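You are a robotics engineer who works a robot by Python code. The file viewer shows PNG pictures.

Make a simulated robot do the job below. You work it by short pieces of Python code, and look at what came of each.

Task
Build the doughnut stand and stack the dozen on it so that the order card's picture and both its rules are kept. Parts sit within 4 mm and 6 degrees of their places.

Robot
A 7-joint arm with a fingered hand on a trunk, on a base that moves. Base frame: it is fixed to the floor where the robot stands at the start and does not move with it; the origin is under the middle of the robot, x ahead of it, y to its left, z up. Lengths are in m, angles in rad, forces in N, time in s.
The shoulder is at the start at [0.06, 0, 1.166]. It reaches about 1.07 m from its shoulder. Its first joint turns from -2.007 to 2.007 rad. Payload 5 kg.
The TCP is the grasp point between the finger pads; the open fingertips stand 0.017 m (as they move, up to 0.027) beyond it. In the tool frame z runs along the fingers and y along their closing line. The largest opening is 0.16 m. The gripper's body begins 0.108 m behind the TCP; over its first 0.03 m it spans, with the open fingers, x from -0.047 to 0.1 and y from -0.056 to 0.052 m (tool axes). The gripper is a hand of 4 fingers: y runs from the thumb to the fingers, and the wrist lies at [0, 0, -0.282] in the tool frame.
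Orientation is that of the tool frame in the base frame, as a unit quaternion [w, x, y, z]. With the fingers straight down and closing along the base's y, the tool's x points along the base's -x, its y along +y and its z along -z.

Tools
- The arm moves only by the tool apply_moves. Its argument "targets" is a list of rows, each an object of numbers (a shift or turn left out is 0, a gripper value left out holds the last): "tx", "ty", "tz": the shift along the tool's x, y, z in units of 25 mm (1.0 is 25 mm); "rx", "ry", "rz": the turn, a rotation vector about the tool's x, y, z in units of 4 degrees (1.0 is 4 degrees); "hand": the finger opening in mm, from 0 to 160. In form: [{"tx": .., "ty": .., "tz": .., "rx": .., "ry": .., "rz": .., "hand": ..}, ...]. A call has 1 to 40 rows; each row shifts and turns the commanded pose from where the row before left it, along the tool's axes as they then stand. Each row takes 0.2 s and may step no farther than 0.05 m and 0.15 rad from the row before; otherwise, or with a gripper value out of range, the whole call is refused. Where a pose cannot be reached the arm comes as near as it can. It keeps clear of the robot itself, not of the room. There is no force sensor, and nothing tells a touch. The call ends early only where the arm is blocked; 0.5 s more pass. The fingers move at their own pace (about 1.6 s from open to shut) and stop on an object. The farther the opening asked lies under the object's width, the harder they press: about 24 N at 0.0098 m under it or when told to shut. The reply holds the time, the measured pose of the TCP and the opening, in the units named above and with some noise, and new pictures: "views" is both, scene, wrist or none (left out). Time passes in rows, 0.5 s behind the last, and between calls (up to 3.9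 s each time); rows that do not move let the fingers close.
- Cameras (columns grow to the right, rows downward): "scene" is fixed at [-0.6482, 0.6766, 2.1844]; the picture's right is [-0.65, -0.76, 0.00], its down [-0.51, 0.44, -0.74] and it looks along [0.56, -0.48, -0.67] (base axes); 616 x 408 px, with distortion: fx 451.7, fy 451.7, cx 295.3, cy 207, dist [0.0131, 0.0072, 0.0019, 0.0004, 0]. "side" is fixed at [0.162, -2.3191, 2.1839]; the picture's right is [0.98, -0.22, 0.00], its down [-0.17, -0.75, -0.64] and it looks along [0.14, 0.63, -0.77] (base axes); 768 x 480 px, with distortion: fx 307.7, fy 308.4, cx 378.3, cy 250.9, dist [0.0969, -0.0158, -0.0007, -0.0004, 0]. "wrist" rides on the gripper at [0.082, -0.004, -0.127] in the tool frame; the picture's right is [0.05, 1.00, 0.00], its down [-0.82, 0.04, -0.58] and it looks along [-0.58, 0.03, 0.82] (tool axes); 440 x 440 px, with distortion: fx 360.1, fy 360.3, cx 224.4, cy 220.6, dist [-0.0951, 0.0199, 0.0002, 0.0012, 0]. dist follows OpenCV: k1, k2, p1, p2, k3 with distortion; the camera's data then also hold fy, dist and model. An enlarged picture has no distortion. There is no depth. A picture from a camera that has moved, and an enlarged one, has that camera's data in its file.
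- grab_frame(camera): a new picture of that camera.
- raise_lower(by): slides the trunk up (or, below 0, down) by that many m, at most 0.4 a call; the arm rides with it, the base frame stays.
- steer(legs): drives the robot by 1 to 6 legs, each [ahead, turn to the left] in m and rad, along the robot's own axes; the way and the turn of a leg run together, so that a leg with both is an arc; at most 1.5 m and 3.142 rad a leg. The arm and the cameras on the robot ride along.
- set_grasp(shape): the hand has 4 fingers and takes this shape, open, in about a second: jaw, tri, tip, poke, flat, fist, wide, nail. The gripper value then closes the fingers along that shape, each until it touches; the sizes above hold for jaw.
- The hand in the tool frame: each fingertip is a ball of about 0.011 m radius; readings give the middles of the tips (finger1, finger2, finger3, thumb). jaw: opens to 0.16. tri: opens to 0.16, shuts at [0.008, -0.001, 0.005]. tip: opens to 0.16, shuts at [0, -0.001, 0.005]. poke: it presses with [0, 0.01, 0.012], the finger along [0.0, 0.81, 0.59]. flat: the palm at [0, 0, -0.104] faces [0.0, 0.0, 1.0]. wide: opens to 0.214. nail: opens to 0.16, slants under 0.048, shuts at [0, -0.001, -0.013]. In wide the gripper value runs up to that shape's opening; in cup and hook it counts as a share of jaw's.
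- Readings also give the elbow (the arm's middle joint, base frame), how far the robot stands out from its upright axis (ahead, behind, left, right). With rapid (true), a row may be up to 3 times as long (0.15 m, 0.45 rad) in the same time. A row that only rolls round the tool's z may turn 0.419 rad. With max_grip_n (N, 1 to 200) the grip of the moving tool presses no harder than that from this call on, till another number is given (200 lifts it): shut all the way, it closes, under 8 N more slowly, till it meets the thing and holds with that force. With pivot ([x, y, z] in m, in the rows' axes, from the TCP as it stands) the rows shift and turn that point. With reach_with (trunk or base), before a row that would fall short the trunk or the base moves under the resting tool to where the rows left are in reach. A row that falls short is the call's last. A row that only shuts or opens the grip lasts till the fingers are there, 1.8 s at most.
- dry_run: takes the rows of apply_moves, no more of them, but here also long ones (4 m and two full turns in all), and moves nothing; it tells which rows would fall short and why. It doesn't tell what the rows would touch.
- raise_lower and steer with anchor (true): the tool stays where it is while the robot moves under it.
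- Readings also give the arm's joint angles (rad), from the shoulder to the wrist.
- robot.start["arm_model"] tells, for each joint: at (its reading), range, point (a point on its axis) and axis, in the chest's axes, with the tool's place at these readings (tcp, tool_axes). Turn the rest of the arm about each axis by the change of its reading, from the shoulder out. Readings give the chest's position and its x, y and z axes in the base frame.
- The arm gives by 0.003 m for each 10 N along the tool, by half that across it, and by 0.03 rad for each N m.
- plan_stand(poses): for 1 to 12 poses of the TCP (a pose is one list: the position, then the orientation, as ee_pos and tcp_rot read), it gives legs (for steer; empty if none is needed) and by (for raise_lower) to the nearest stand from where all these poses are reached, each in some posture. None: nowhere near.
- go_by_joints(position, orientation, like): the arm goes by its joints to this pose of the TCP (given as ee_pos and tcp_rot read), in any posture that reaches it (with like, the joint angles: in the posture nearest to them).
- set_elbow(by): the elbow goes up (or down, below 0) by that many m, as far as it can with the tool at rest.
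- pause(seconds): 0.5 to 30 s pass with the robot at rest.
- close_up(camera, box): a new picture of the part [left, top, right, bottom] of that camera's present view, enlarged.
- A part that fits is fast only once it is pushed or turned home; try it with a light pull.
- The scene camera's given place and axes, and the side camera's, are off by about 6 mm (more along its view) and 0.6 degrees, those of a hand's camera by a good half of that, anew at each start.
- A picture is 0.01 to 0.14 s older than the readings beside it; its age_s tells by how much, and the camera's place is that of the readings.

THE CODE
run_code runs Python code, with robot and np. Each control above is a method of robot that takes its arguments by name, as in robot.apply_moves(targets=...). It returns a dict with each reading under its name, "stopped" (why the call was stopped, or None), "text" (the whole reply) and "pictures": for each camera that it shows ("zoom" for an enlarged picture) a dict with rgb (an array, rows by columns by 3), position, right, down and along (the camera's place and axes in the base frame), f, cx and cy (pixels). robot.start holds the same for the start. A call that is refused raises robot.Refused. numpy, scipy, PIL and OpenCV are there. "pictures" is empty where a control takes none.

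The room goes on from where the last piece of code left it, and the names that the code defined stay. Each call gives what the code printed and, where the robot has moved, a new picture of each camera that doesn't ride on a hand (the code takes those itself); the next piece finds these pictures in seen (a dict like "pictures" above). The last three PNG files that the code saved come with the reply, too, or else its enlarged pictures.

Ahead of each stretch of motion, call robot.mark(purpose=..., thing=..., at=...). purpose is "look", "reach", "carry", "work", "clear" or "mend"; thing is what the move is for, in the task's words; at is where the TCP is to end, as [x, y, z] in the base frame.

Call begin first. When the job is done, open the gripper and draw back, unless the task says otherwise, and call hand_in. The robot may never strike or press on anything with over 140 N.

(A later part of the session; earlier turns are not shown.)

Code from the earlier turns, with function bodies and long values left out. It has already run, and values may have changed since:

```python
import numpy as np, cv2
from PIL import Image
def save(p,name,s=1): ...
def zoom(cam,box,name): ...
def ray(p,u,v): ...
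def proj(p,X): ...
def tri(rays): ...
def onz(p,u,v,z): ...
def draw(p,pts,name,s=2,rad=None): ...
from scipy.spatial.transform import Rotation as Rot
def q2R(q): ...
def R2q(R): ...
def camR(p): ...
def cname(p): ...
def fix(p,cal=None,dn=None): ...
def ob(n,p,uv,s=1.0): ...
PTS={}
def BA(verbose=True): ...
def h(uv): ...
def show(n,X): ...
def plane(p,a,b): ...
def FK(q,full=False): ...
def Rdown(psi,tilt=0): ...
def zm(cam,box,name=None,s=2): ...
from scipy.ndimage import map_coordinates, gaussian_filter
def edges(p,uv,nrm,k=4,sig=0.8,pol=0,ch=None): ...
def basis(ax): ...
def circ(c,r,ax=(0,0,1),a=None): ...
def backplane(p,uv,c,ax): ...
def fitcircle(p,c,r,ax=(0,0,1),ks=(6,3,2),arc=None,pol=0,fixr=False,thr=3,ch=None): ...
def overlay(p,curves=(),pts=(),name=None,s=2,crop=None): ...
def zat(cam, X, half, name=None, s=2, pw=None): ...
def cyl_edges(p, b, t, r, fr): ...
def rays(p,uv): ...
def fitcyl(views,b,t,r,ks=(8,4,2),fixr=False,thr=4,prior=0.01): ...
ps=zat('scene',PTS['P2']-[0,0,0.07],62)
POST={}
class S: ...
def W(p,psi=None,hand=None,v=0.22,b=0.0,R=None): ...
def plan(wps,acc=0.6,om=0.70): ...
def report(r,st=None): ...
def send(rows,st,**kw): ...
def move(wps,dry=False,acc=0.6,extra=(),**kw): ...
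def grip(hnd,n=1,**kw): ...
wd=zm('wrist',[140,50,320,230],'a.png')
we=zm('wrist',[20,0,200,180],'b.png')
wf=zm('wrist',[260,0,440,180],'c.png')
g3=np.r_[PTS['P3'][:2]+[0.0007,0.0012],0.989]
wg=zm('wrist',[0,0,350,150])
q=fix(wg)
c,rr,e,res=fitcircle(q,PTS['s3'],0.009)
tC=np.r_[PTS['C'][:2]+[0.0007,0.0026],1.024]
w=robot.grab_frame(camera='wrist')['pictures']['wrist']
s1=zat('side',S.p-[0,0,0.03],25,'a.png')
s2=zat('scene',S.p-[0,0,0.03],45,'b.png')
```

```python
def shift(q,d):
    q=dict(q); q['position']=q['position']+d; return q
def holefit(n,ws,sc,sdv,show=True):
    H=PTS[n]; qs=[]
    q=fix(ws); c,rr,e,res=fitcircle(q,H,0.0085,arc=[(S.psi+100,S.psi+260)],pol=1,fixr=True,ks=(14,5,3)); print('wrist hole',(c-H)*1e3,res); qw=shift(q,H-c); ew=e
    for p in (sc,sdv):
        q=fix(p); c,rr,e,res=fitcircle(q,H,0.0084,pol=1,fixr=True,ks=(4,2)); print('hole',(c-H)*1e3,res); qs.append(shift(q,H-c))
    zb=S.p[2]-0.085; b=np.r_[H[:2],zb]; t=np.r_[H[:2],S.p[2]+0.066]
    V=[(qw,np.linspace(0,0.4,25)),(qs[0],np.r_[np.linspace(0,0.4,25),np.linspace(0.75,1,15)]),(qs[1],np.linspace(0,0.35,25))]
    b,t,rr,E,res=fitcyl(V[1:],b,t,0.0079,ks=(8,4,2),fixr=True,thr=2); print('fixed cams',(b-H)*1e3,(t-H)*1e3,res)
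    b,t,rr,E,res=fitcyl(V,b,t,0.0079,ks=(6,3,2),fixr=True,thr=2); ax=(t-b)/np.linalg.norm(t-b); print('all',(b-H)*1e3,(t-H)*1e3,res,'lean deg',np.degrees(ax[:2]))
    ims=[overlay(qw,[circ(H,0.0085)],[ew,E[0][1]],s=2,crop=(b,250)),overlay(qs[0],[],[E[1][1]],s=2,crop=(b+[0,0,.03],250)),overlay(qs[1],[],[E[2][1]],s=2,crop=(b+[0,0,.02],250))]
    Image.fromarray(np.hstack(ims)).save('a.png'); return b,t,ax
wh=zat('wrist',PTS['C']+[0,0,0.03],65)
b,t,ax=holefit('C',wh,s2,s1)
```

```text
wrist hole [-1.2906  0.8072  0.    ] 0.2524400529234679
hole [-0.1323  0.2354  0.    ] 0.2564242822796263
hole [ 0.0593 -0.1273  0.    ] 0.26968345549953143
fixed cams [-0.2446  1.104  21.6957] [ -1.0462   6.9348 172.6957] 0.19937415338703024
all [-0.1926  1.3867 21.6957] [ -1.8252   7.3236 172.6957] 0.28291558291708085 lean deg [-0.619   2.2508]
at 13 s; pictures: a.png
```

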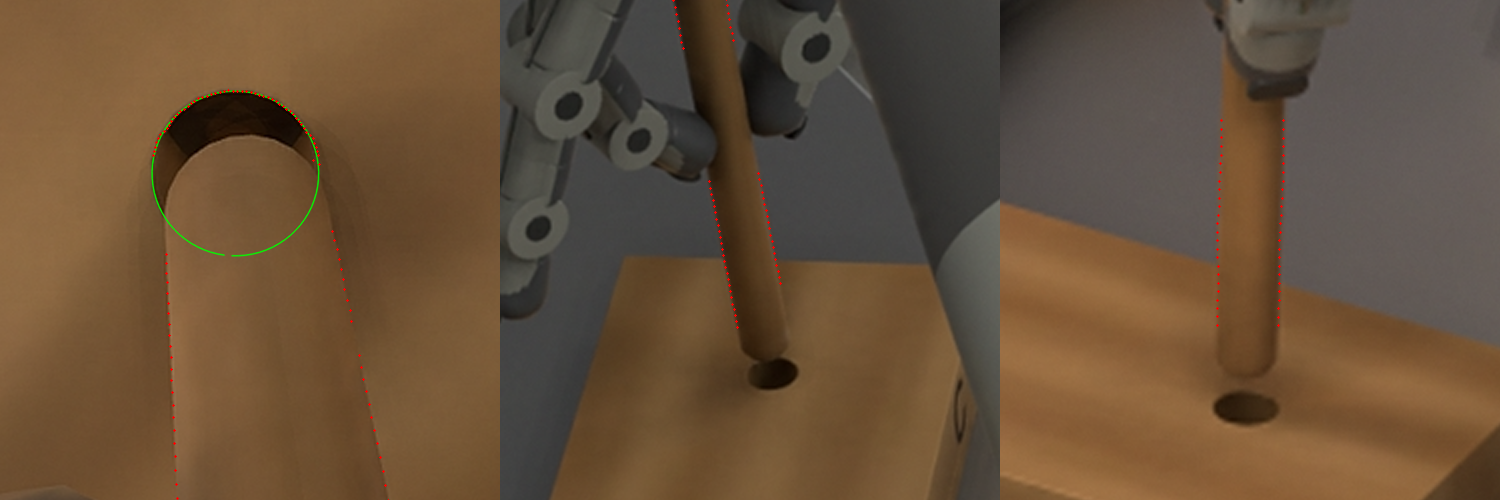

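```python
def lean_now(): return Rot.from_matrix(S.R@Rdown(S.psi).T).as_rotvec()
def aligned(n,b,t):
    ax=(t-b)/np.linalg.norm(t-b); piv=b+ax*(S.p[2]-b[2])/ax[2]
    rv=np.cross(ax,[0,0,1.]); lean=(Rot.from_rotvec(rv)*Rot.from_rotvec(lean_now())).as_rotvec()
    return S.p[:2]+(PTS[n]-piv)[:2],lean
b_=b+[0,-0.0001,0]; t_=t+[0.0003,-0.0002,0]
xy,lean=aligned('C',b_,t_); print(xy,lean)
move([W(np.r_[xy,1.016],R=lean,v=0.02,b=0.002),W(np.r_[xy,1.005],v=0.02)])
print(S.last['fingertips'])
w=robot.grab_frame(camera='wrist')['pictures']['wrist']; save(w,'w.png',2)
s1=zat('side',S.p-[0,0,0.03],25,'a.png'); s2=zat('scene',S.p-[0,0,0.03],45,'b.png')
```

```text
[ 0.7828 -0.0757] [0.0386 0.0088 0.    ]
t 14.4 stopped None cmd [ 0.7828 -0.0757  1.005 ] 0.0 err mm [ 0.1 -0.4 -0.8] deg [-0.26 -0.16  0.11] grip 0.0118 q [0.759, 0.586, -0.197, 1.573, -0.162, 1.192, -2.302] trunk 0.215
[[0.0296, 0.0939, 0.0051], [0.0001, 0.0156, 0.0062], [-0.029, 0.0947, 0.0056], [0.0002, -0.0173, 0.0022]]
at 14 s; pictures: scene, side, w.png, a.png, b.png
```

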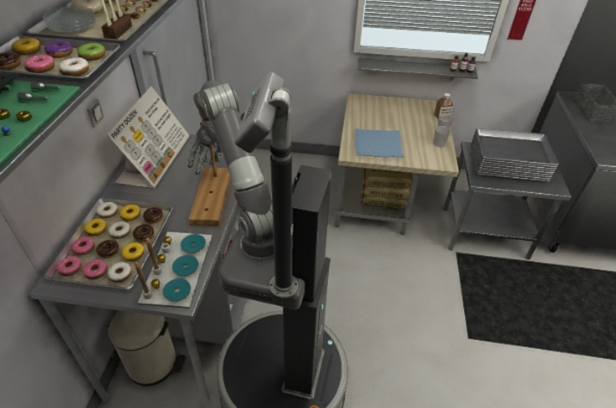

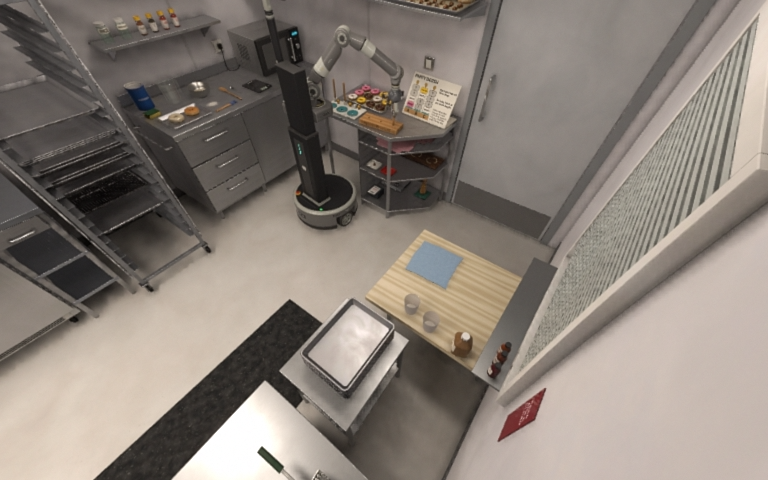

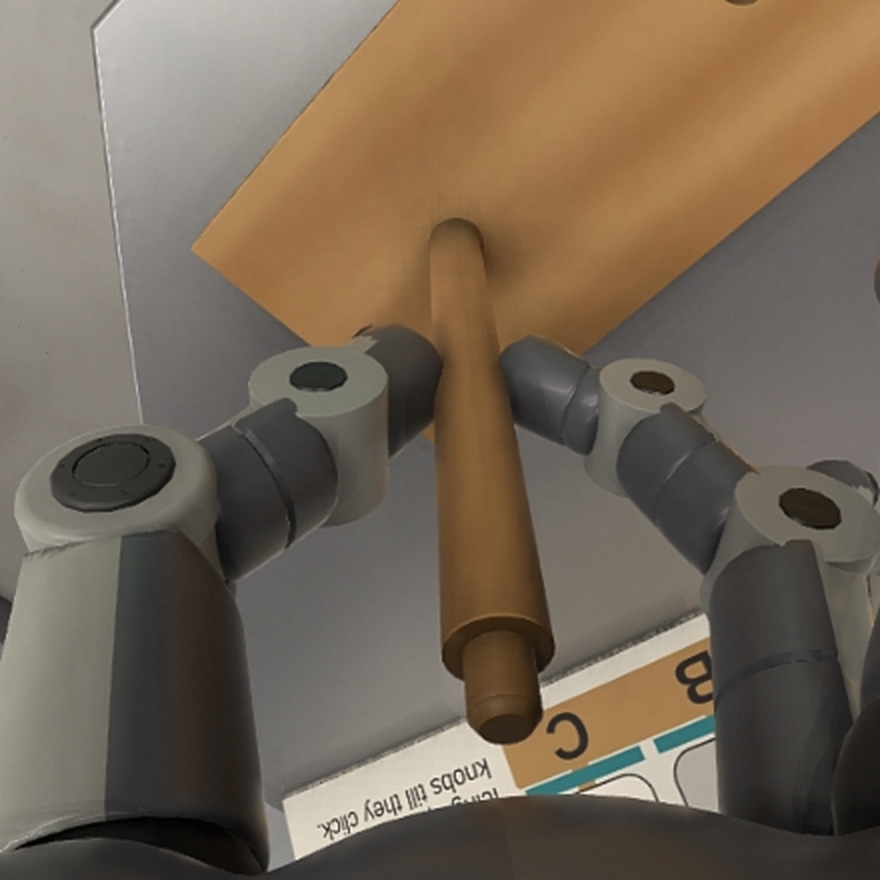

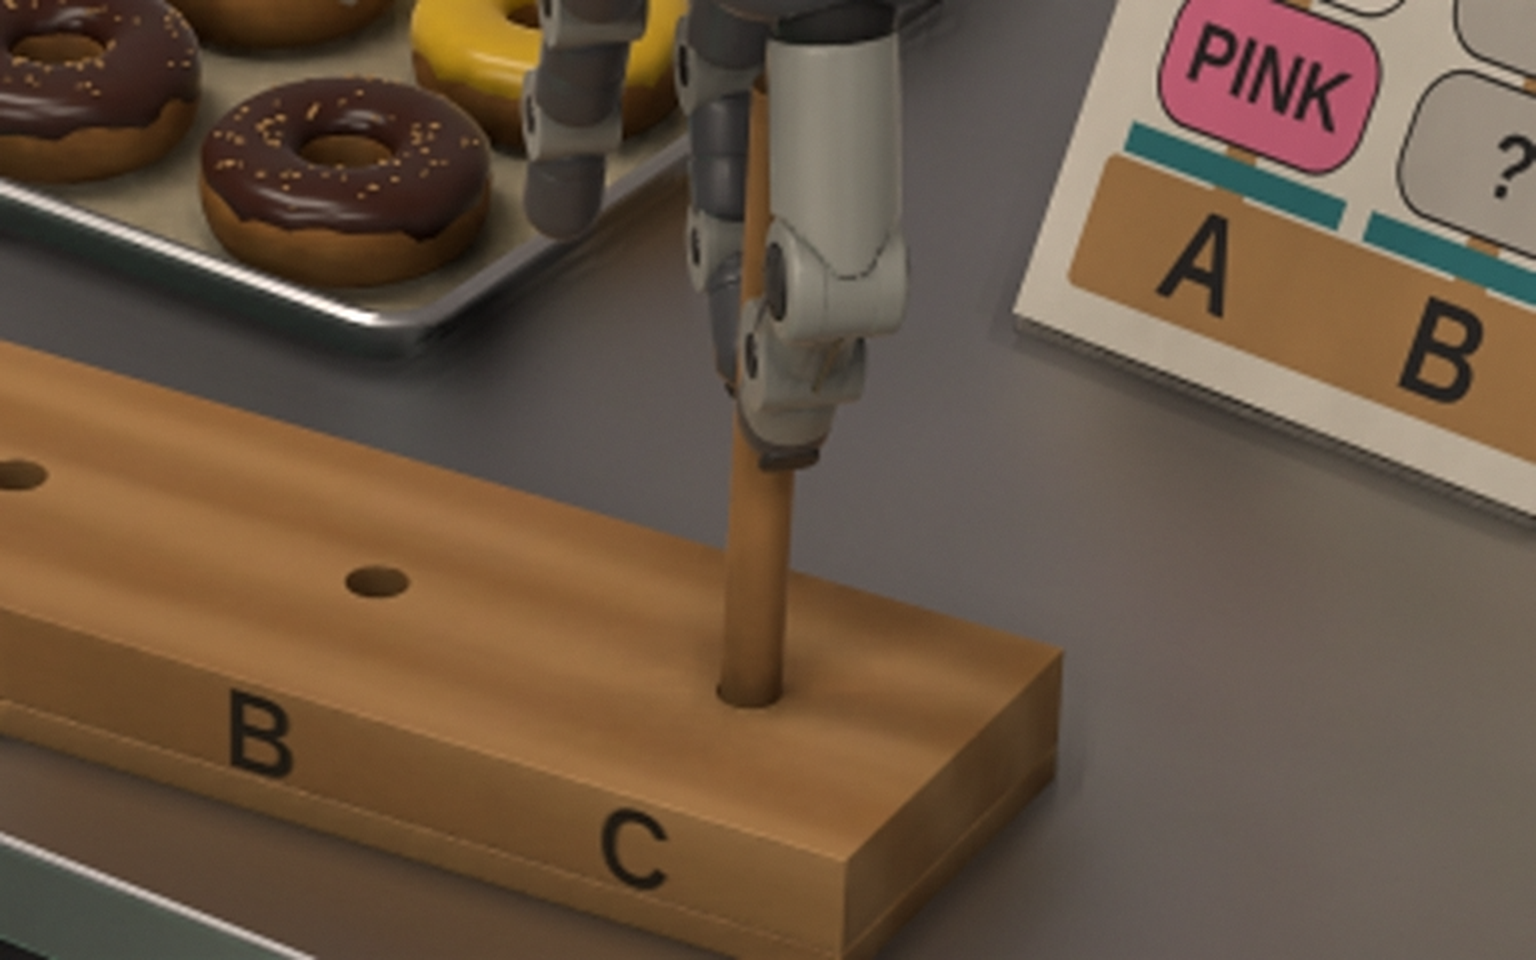

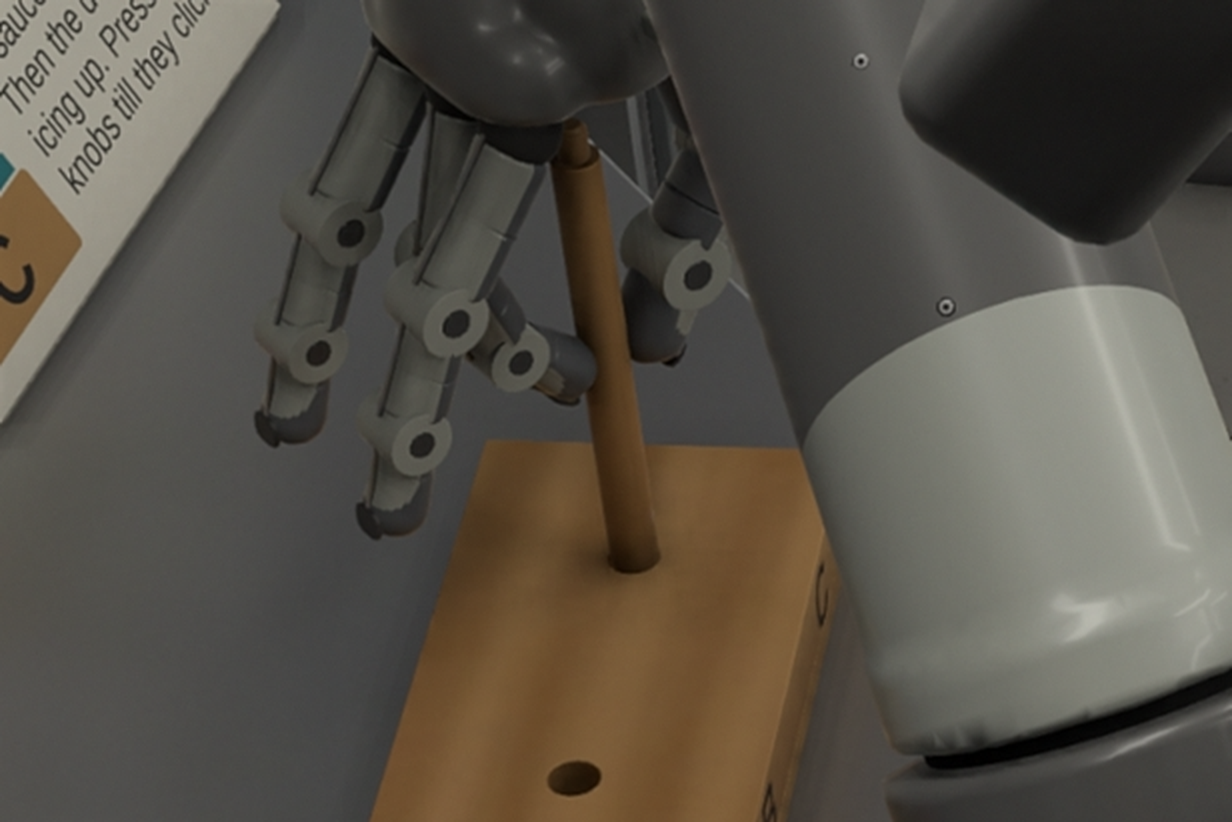

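```python
def postfit(n,sc,sdv,zs=(0.925,0.965),zt=1.045):
    H=PTS[n]; b=np.r_[H[:2],0.925]; t=np.r_[H[:2],zt]
    V=[(fix(sc),np.linspace(0,1,50)),(fix(sdv),np.linspace(0,1,50))]
    b,t,rr,E,res=fitcyl(V,b,t,0.0079,ks=(4,3,2),fixr=True,thr=2); ax=(t-b)/np.linalg.norm(t-b); print(n,(b-H)*1e3,(t-H)*1e3,res,'lean deg',np.degrees(ax[:2])); return b,t
postfit('C',s2,s1)
robot.mark(purpose='work',thing='post in hole C',at=[xy[0],xy[1],0.984])
move([W(np.r_[xy,0.984],v=0.03)])
print(S.last['fingertips'])
w=robot.grab_frame(camera='wrist')['pictures']['wrist']; save(w,'w.png',2)
s1=zat('side',S.p-[0,0,0.01],25,'a.png'); s2=zat('scene',S.p-[0,0,0.01],45,'b.png'); postfit('C',s2,s1)
```

```text
C [ 0.3341 -0.5399  7.6957] [  1.8954  -0.9896 127.6957] 0.2259843942488875 lean deg [ 0.7454 -0.2147]
t 15.5 stopped None cmd [ 0.7828 -0.0757  0.984 ] 0.0 err mm [-3.1 -0.1  3.9] deg [-0.15 -0.28 -0.  ] grip 0.0118 q [0.763, 0.604, -0.192, 1.59, -0.141, 1.145, -2.292] trunk 0.215
[[0.0296, 0.0939, 0.0051], [0.0001, 0.0156, 0.0062], [-0.029, 0.0947, 0.0056], [0.0002, -0.0173, 0.0022]]
C [ 0.0756 -0.2879  7.6957] [  0.4736  -0.6788 127.6957] 0.1958979574581734 lean deg [ 0.19   -0.1866]
at 16 s; pictures: scene, side, w.png, a.png, b.png
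```

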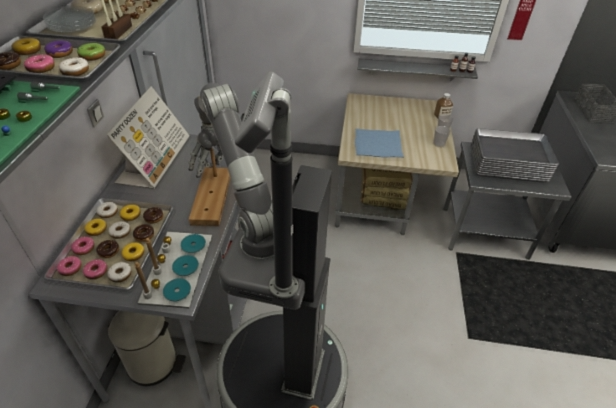

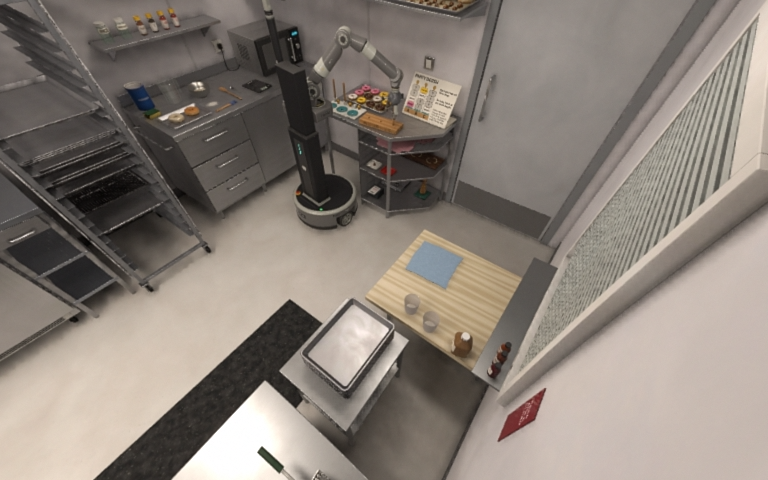

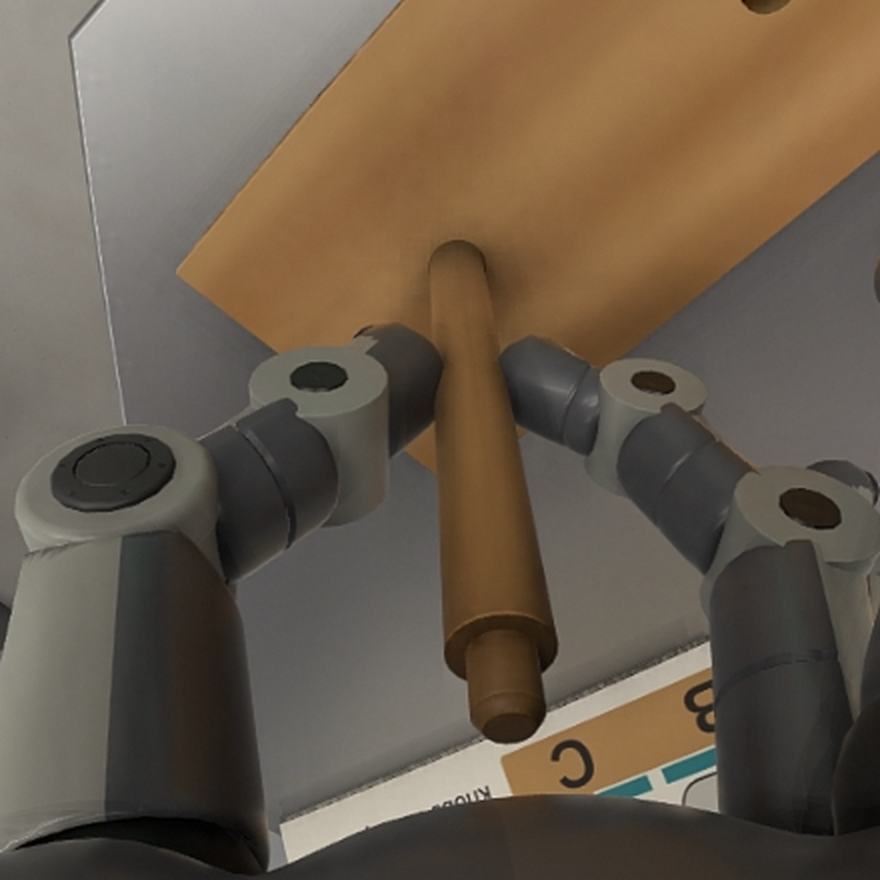

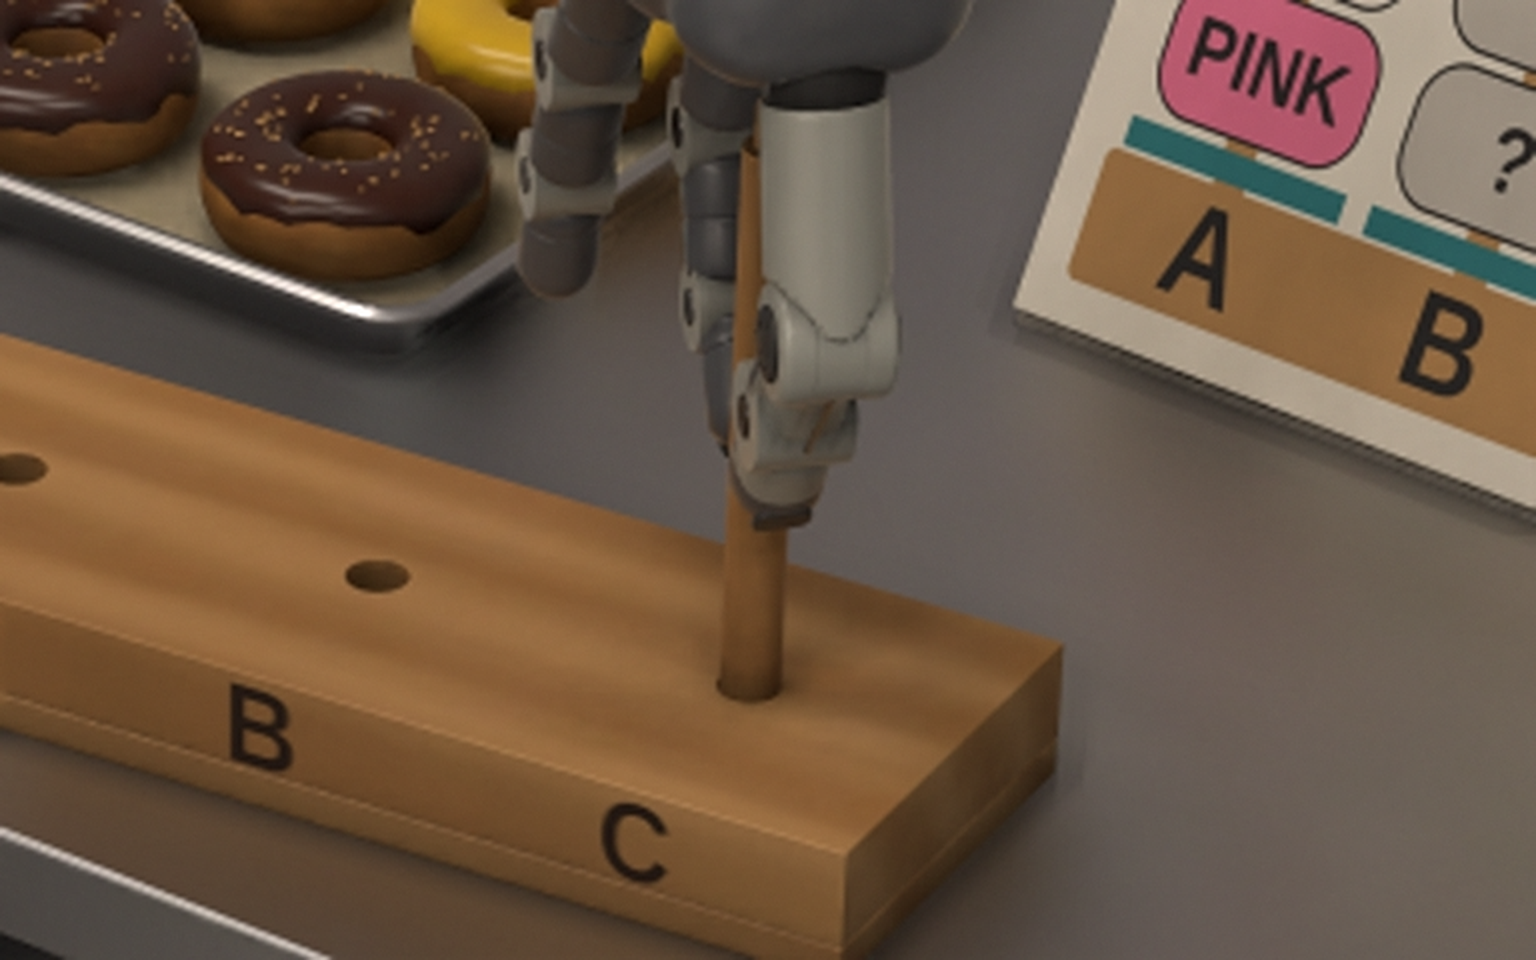

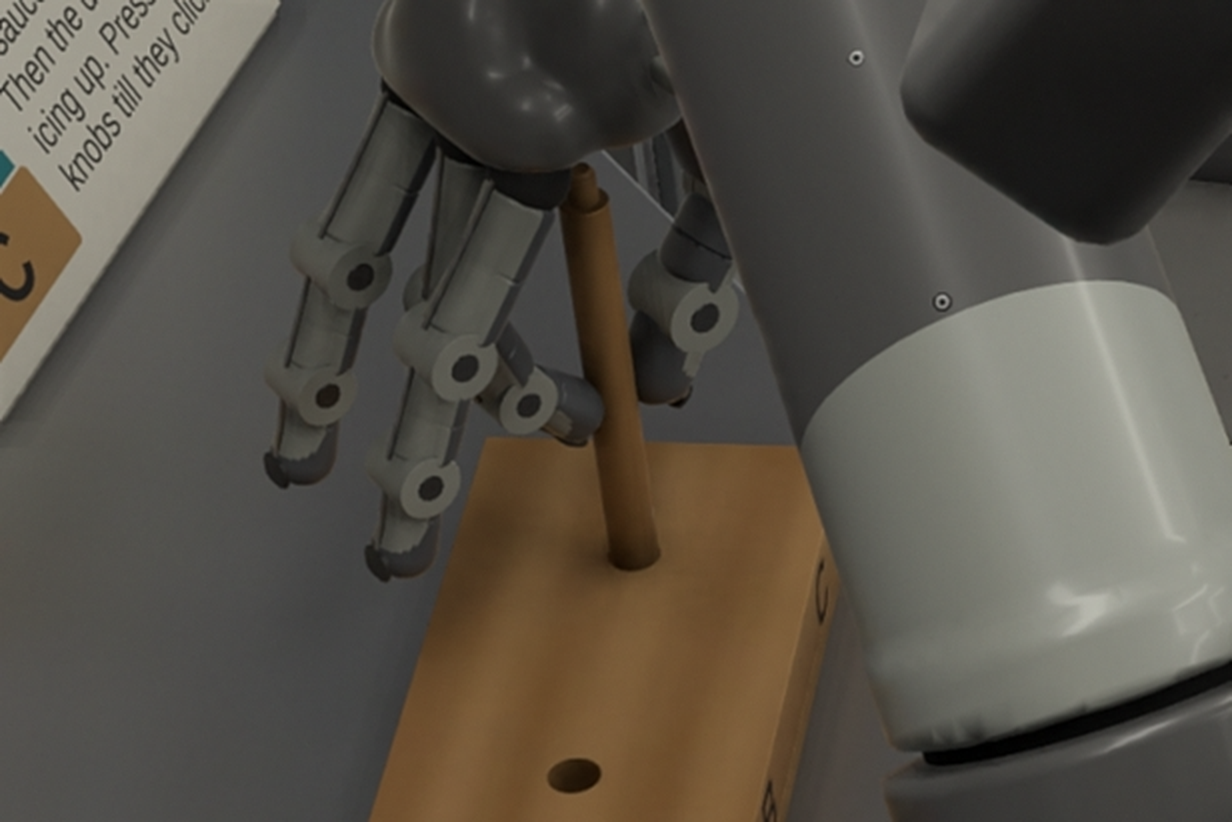

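```python
def zon(p,uv,xy):
    o,d=ray(fix(p),*uv); t=((np.array(xy)-o[:2])@d[:2])/(d[:2]@d[:2]); return (o+d*t)[2]
print('corner top',zon(s1,h((846,856)),PTS['bc3'][:2]),'line',zon(s1,h((844,951)),PTS['bc3'][:2]))
print('far corner top',zon(s1,h((1063,646)),PTS['bc4'][:2]),'line',zon(s1,h((1057,742)),PTS['bc4'][:2]),'bottom',zon(s1,h((1055,770)),PTS['bc4'][:2]))
def pinz(n,p,z0=1.068):
    # height of the post's shoulder from its edge in a fixed camera
    q=fix(p); best=[]
    for z in np.arange(z0-0.02,z0-0.004,0.0002):
        c=np.r_[n[:2],z]; v=q['position']-c; a0=np.arctan2(v[1],v[0]); a=a0+np.radians(np.linspace(-50,50,25))
        uv=proj(q,circ(c,0.0078,a=a)); uv2=proj(q,circ(c-[0,0,0.0008],0.0078,a=a)); uv1=proj(q,circ(c+[0,0,0.0008],0.0078,a=a))
        g=gaussian_filter(q['rgb'].astype(float).sum(2),0.6)
        best.append((abs((map_coordinates(g,uv1.T[::-1],order=1)-map_coordinates(g,uv2.T[::-1],order=1)).mean()),z))
    return max(best)
print('shoulder in cup',pinz(PTS['P3'],ps),pinz(PTS['P2'],ps),'now',pinz(PTS['C']+[0.0005,-0.0007,0],s2))
move([W(np.r_[xy+[0.001,0],0.980],v=0.02)])
s2=zat('scene',S.p-[0,0,0.006],45,'b.png'); b,t=postfit('C',s2,zat('side',S.p,25)); print(pinz(t,s2))
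w=robot.grab_frame(camera='wrist')['pictures']['wrist']; save(w,'w.png',2)
```

```text
corner top 0.9164901277143829 line 0.8907195993260693
far corner top 0.91598698054401 line 0.8896832642748478 bottom 0.8819266990808052
shoulder in cup (np.float64(36.10528864663208), np.float64(1.057399999999999)) (np.float64(56.92320763548858), np.float64(1.057999999999999)) now (np.float64(40.227572646062974), np.float64(1.057999999999999))
t 16.2 stopped None cmd [ 0.7838 -0.0757  0.98  ] 0.0 err mm [-1.4  0.3  7.5] deg [-0.15 -0.39 -0.01] grip 0.0119 q [0.763, 0.607, -0.192, 1.587, -0.14, 1.143, -2.29] trunk 0.215
C [ 0.841  -0.3315  7.6957] [  0.2571   0.935  127.6957] 0.20300853226476234 lean deg [-0.2787  0.6047]
(np.float64(34.251975030709794), np.float64(1.0599999999999987))
at 16 s; pictures: scene, side, b.png, w.png
```

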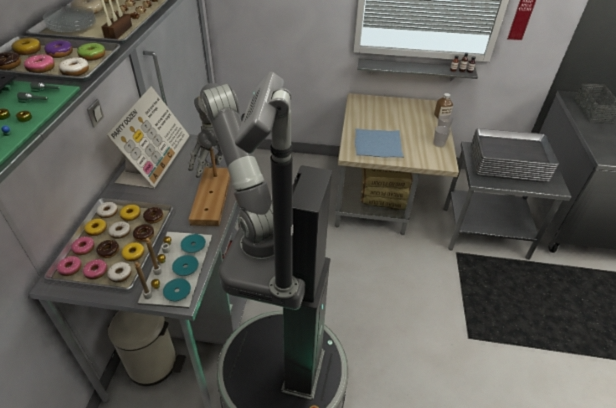

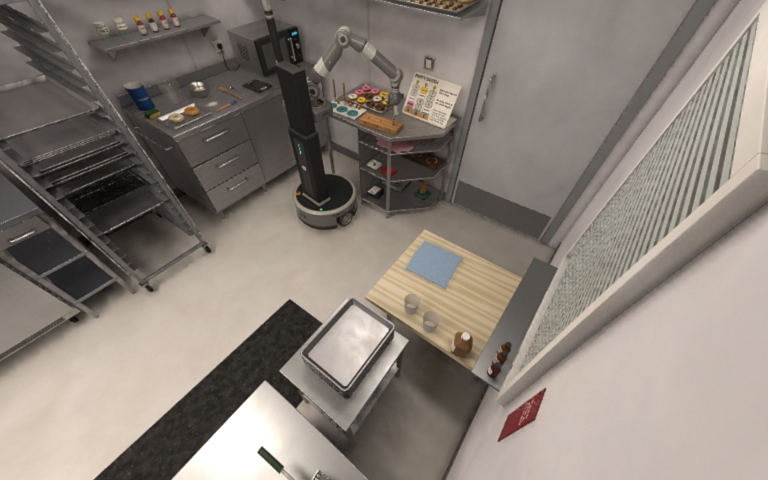

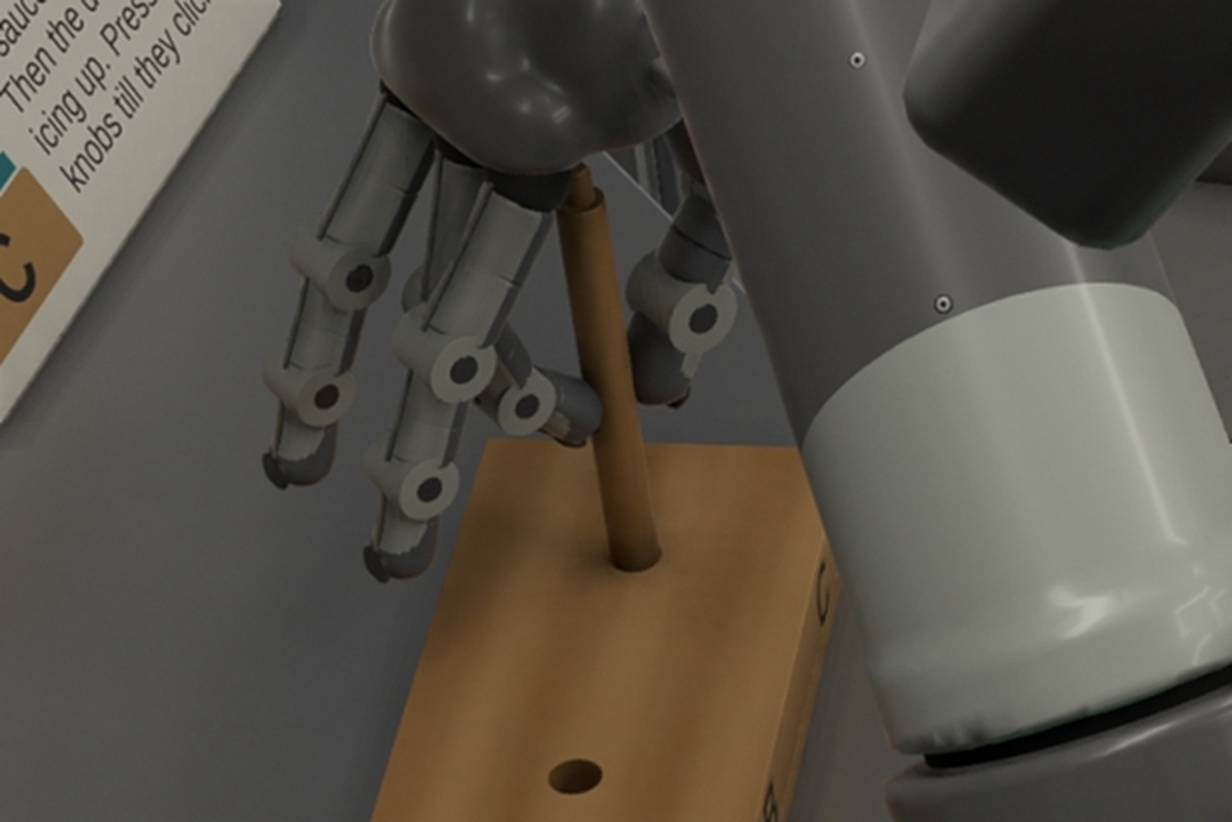

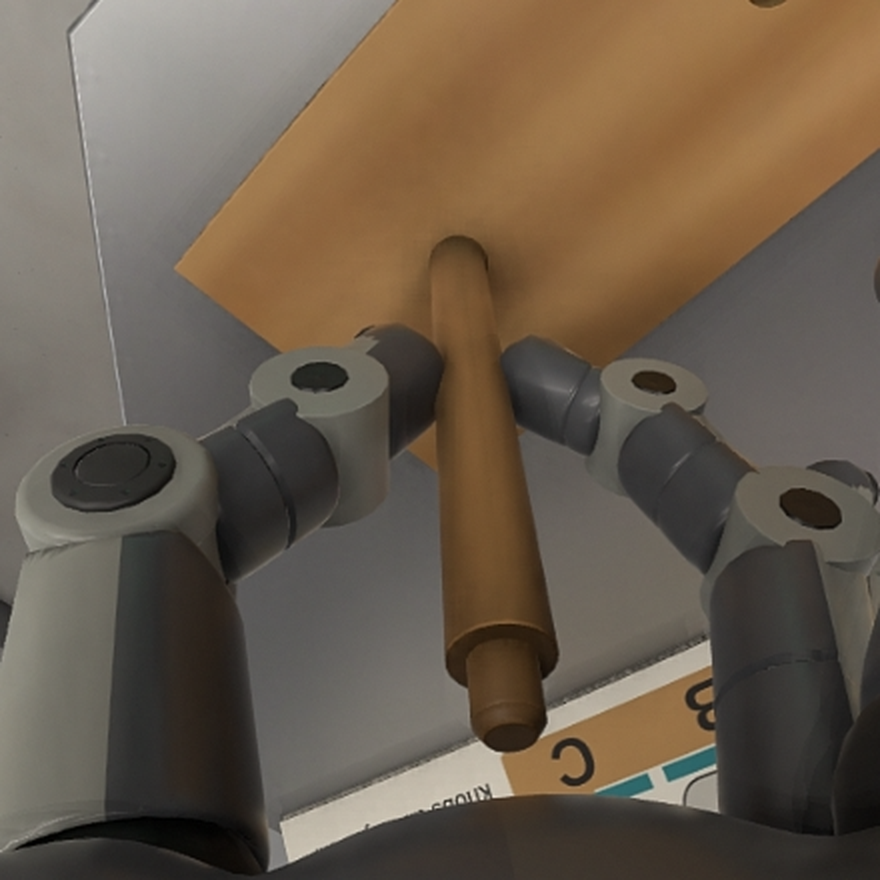

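```python
move([W(np.r_[xy+[-0.0005,0],0.9915],v=0.03)])
s2=zat('scene',np.r_[xy,0.974],45,'b.png'); b,t=postfit('C',s2,zat('side',S.p,25)); print(pinz(t,s2))
w=robot.grab_frame(camera='wrist')['pictures']['wrist']; save(w,'w.png',2)
```

```text
t 17.4 stopped None cmd [ 0.7823 -0.0757  0.9915] 0.0 err mm [ 0.  -0.1  0.1] deg [-0.15 -0.16  0.11] grip 0.0117 q [0.764, 0.6, -0.192, 1.585, -0.148, 1.159, -2.295] trunk 0.215
C [ 0.2806 -0.491   7.6957] [  1.1845  -1.4913 127.6957] 0.20630372764193522 lean deg [ 0.4316 -0.4776]
(np.float64(48.31753011290551), np.float64(1.0607999999999986))
at 17 s; pictures: scene, side, b.png, w.png
```

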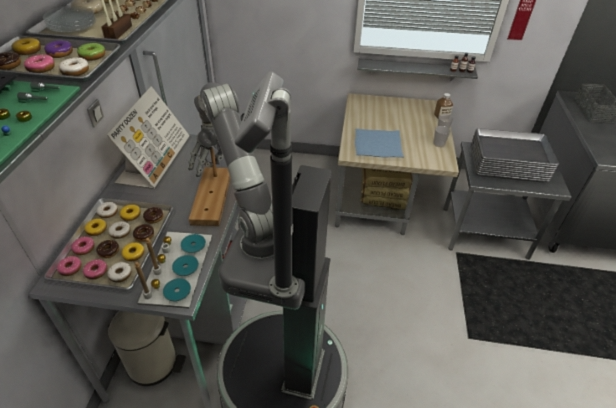

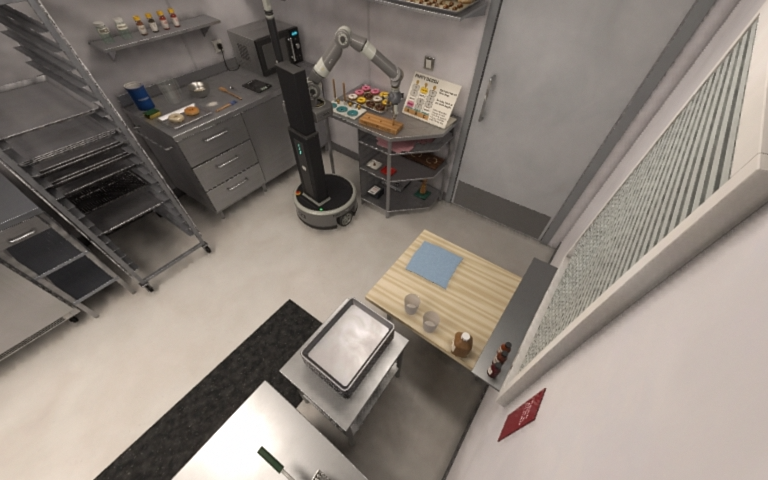

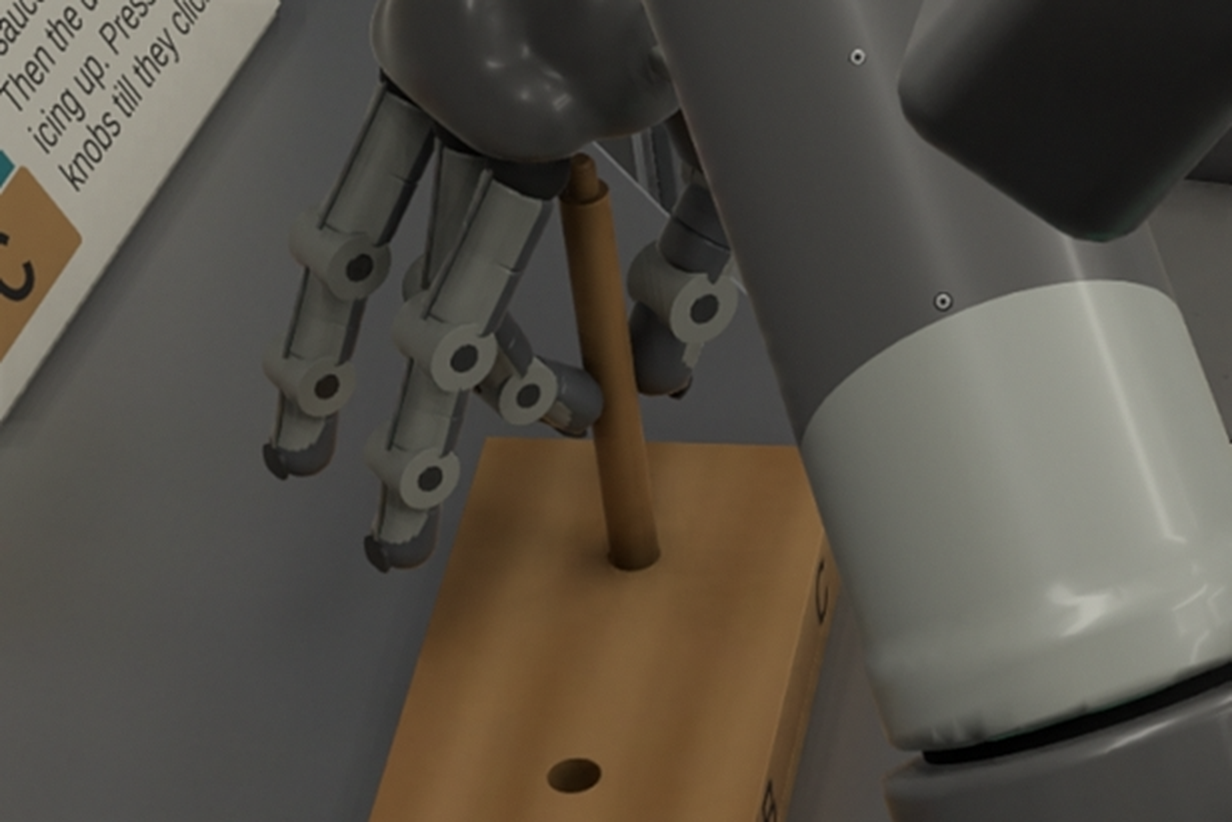

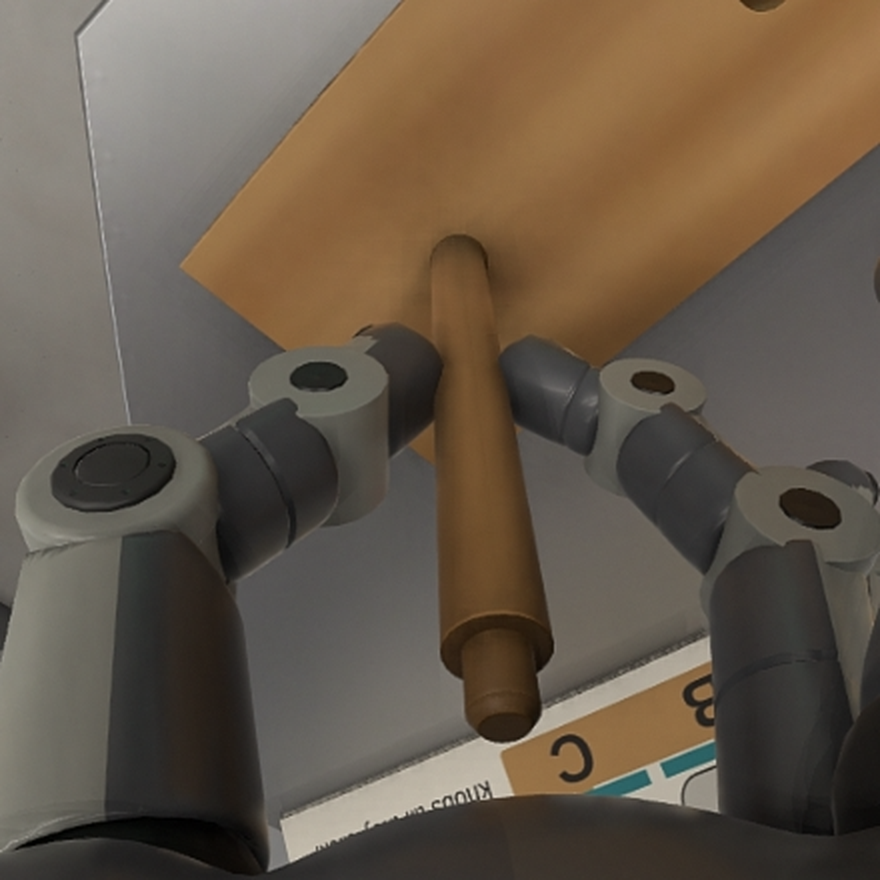

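```python
move([W(np.r_[xy+[-0.0005,0.0005],0.987],v=0.03)])
robot.mark(purpose='clear',thing='post in hole C',at=[xy[0],xy[1],1.10])
grip(48)
g2=np.r_[(POST['P2'][0][:2]+POST['P2'][1][:2])/2+[0.0007,0.0012],0.989]; print(g2)
robot.mark(purpose='reach',thing='post for hole B',at=list(g2))
move([W(np.r_[xy,1.115],R=[0,0,0],b=0.035),W(np.r_[g2[:2],1.115],b=0.035),W(g2,hand=38,v=0.15)],extra=[0])
print(S.last['fingertips'])
w=robot.grab_frame(camera='wrist')['pictures']['wrist']; save(w,'w.png',2)
s2=zat('scene',PTS['C']+[0,0,0.07],45,'b.png'); b,t=postfit('C',s2,zat('side',PTS['C']+[0,0,0.07],25)); print(pinz(t,s2))
```

```text
t 17.9 stopped None cmd [ 0.7823 -0.0752  0.987 ] 0.0 err mm [-0.7 -0.4  0.8] deg [-0.15 -0.16 -0.  ] grip 0.0117 q [0.764, 0.606, -0.19, 1.587, -0.145, 1.15, -2.293] trunk 0.215
t 19.2 stopped None cmd [ 0.7823 -0.0752  0.987 ] 0.0 err mm [-0.3 -0.2  0.9] deg [-0.15 -0.16 -0.  ] grip 0.0473 q [0.764, 0.606, -0.19, 1.588, -0.145, 1.148, -2.292] trunk 0.215
tips [[0.0305, 0.1216, -0.0118], [0.0001, 0.034, 0.0065], [-0.029, 0.1209, -0.0121], [-0.0001, -0.036, 0.0037]]
[0.4709 0.3782 0.989 ]
t 25.6 stopped None cmd [0.4709 0.3782 0.989 ] 0.0 err mm [-2.7 -1.8 -0.2] deg [ 0.23 -0.23  0.  ] grip 0.0115 q [0.026, 0.159, 0.284, 2.276, -0.281, 0.827, -0.876] trunk 0.215
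[[0.0298, 0.1044, 0.0003], [0.0, 0.0143, 0.0058], [-0.0294, 0.1048, -0.0003], [-0.0003, -0.019, 0.0024]]
C [ 0.0516 -0.217   7.6957] [ -0.3777  -0.5552 127.6957] 0.19111589860303252 lean deg [-0.205  -0.1615]
(np.float64(28.122254730238602), np.float64(1.0563999999999991))
at 26 s; pictures: scene, side, w.png, b.png
```

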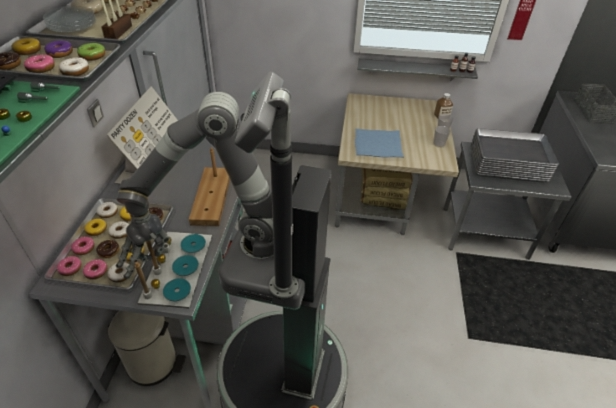

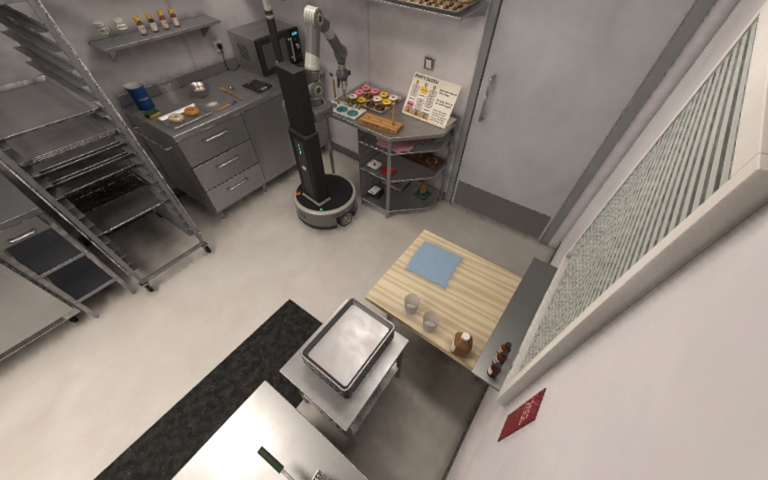

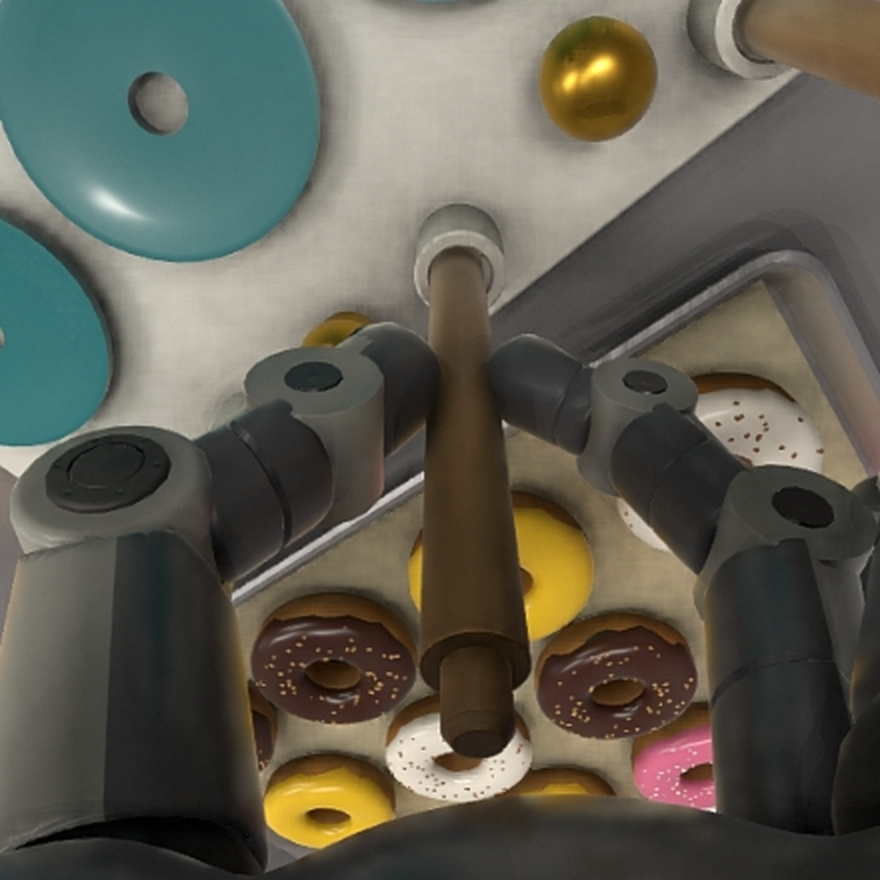

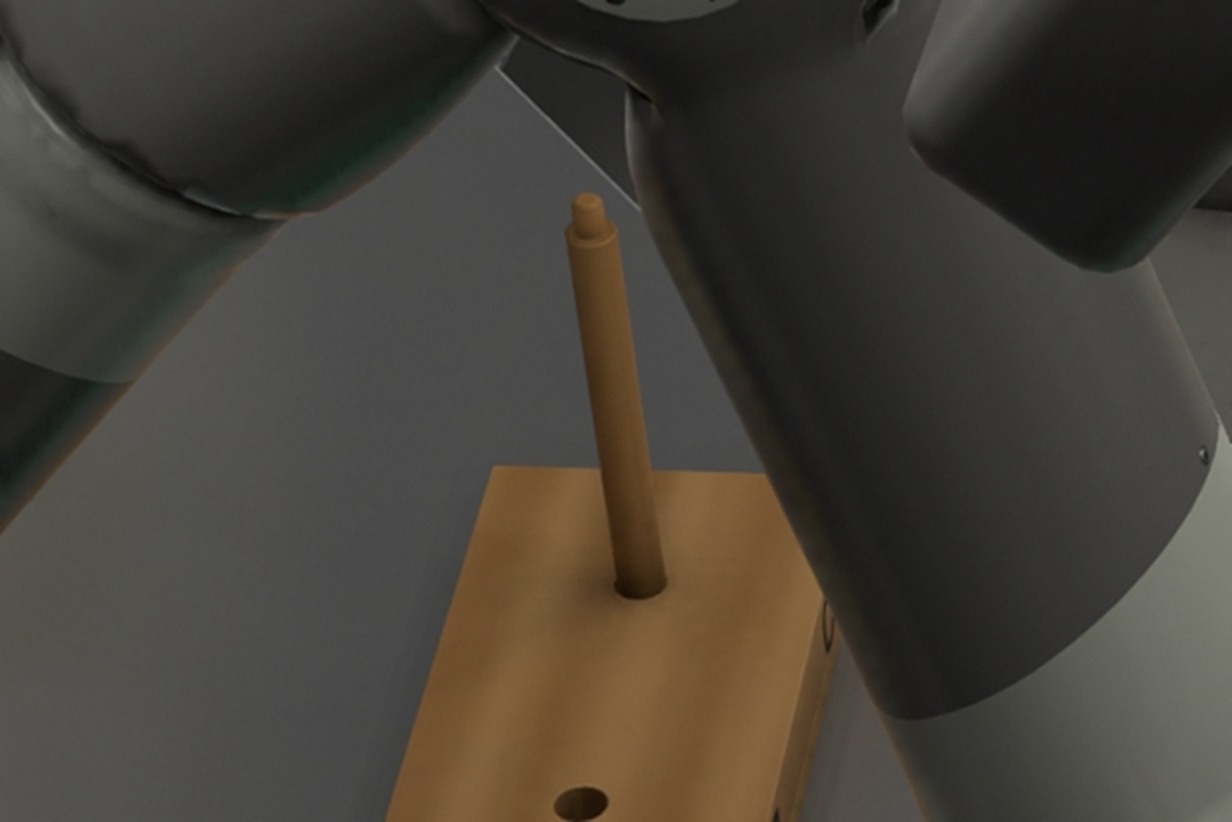

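```python
wg2=zm('wrist',[0,0,350,150]); q=fix(wg2); c,rr,e,res=fitcircle(q,PTS['s2'],0.009,ks=(8,3,2)); print(c,rr,res); ob('s2',wg2,proj(q,c),0.7)
tB=np.r_[PTS['B'][:2]+[0.0,0.0015],1.022]
robot.mark(purpose='carry',thing='post for hole B',at=[tB[0],tB[1],0.987])
move([W(g2+[0,0,0.075],v=0.12,b=0.03),W(np.r_[tB[:2],1.055],b=0.025),W(tB,v=0.08)])
print(S.last['fingertips'])
w=robot.grab_frame(camera='wrist')['pictures']['wrist']; save(w,'w.png',2)
s1=zat('side',S.p-[0,0,0.03],25); s2=zat('scene',S.p-[0,0,0.03],45,'b.png'); wh=zat('wrist',PTS['B']+[0,0,0.03],65)
b,t,ax=holefit('B',wh,s2,s1)
```

```text
[0.4272 0.2851 0.8992] 0.008925991034731899 0.1407478047763053
t 29.2 stopped None cmd [0.7002 0.0022 1.022 ] 0.0 err mm [-3.  -0.8  0.9] deg [ 0.34 -0.11  0.  ] grip 0.0114 q [0.618, 0.33, -0.194, 1.925, -0.195, 1.047, -2.098] trunk 0.215
[[0.0306, 0.102, 0.003], [0.0, 0.0143, 0.0058], [-0.0302, 0.1082, -0.001], [-0.0003, -0.019, 0.0024]]
wrist hole [-1.0167 -1.0786  0.    ] 0.25085177886862947
hole [0.0346 0.2255 0.    ] 0.2556559333737479
hole [-0.1215 -0.2008  0.    ] 0.20298696399155958
fixed cams [ 0.9883 -0.565  19.7802] [  1.5362   2.9349 170.7802] 0.2704226734090776
all [ 1.0114 -0.4982 19.7802] [  0.9354   3.2056 170.7802] 0.19842450346841453 lean deg [-0.0288  1.405 ]
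at 29 s; pictures: scene, side, w.png, b.png, a.png
```

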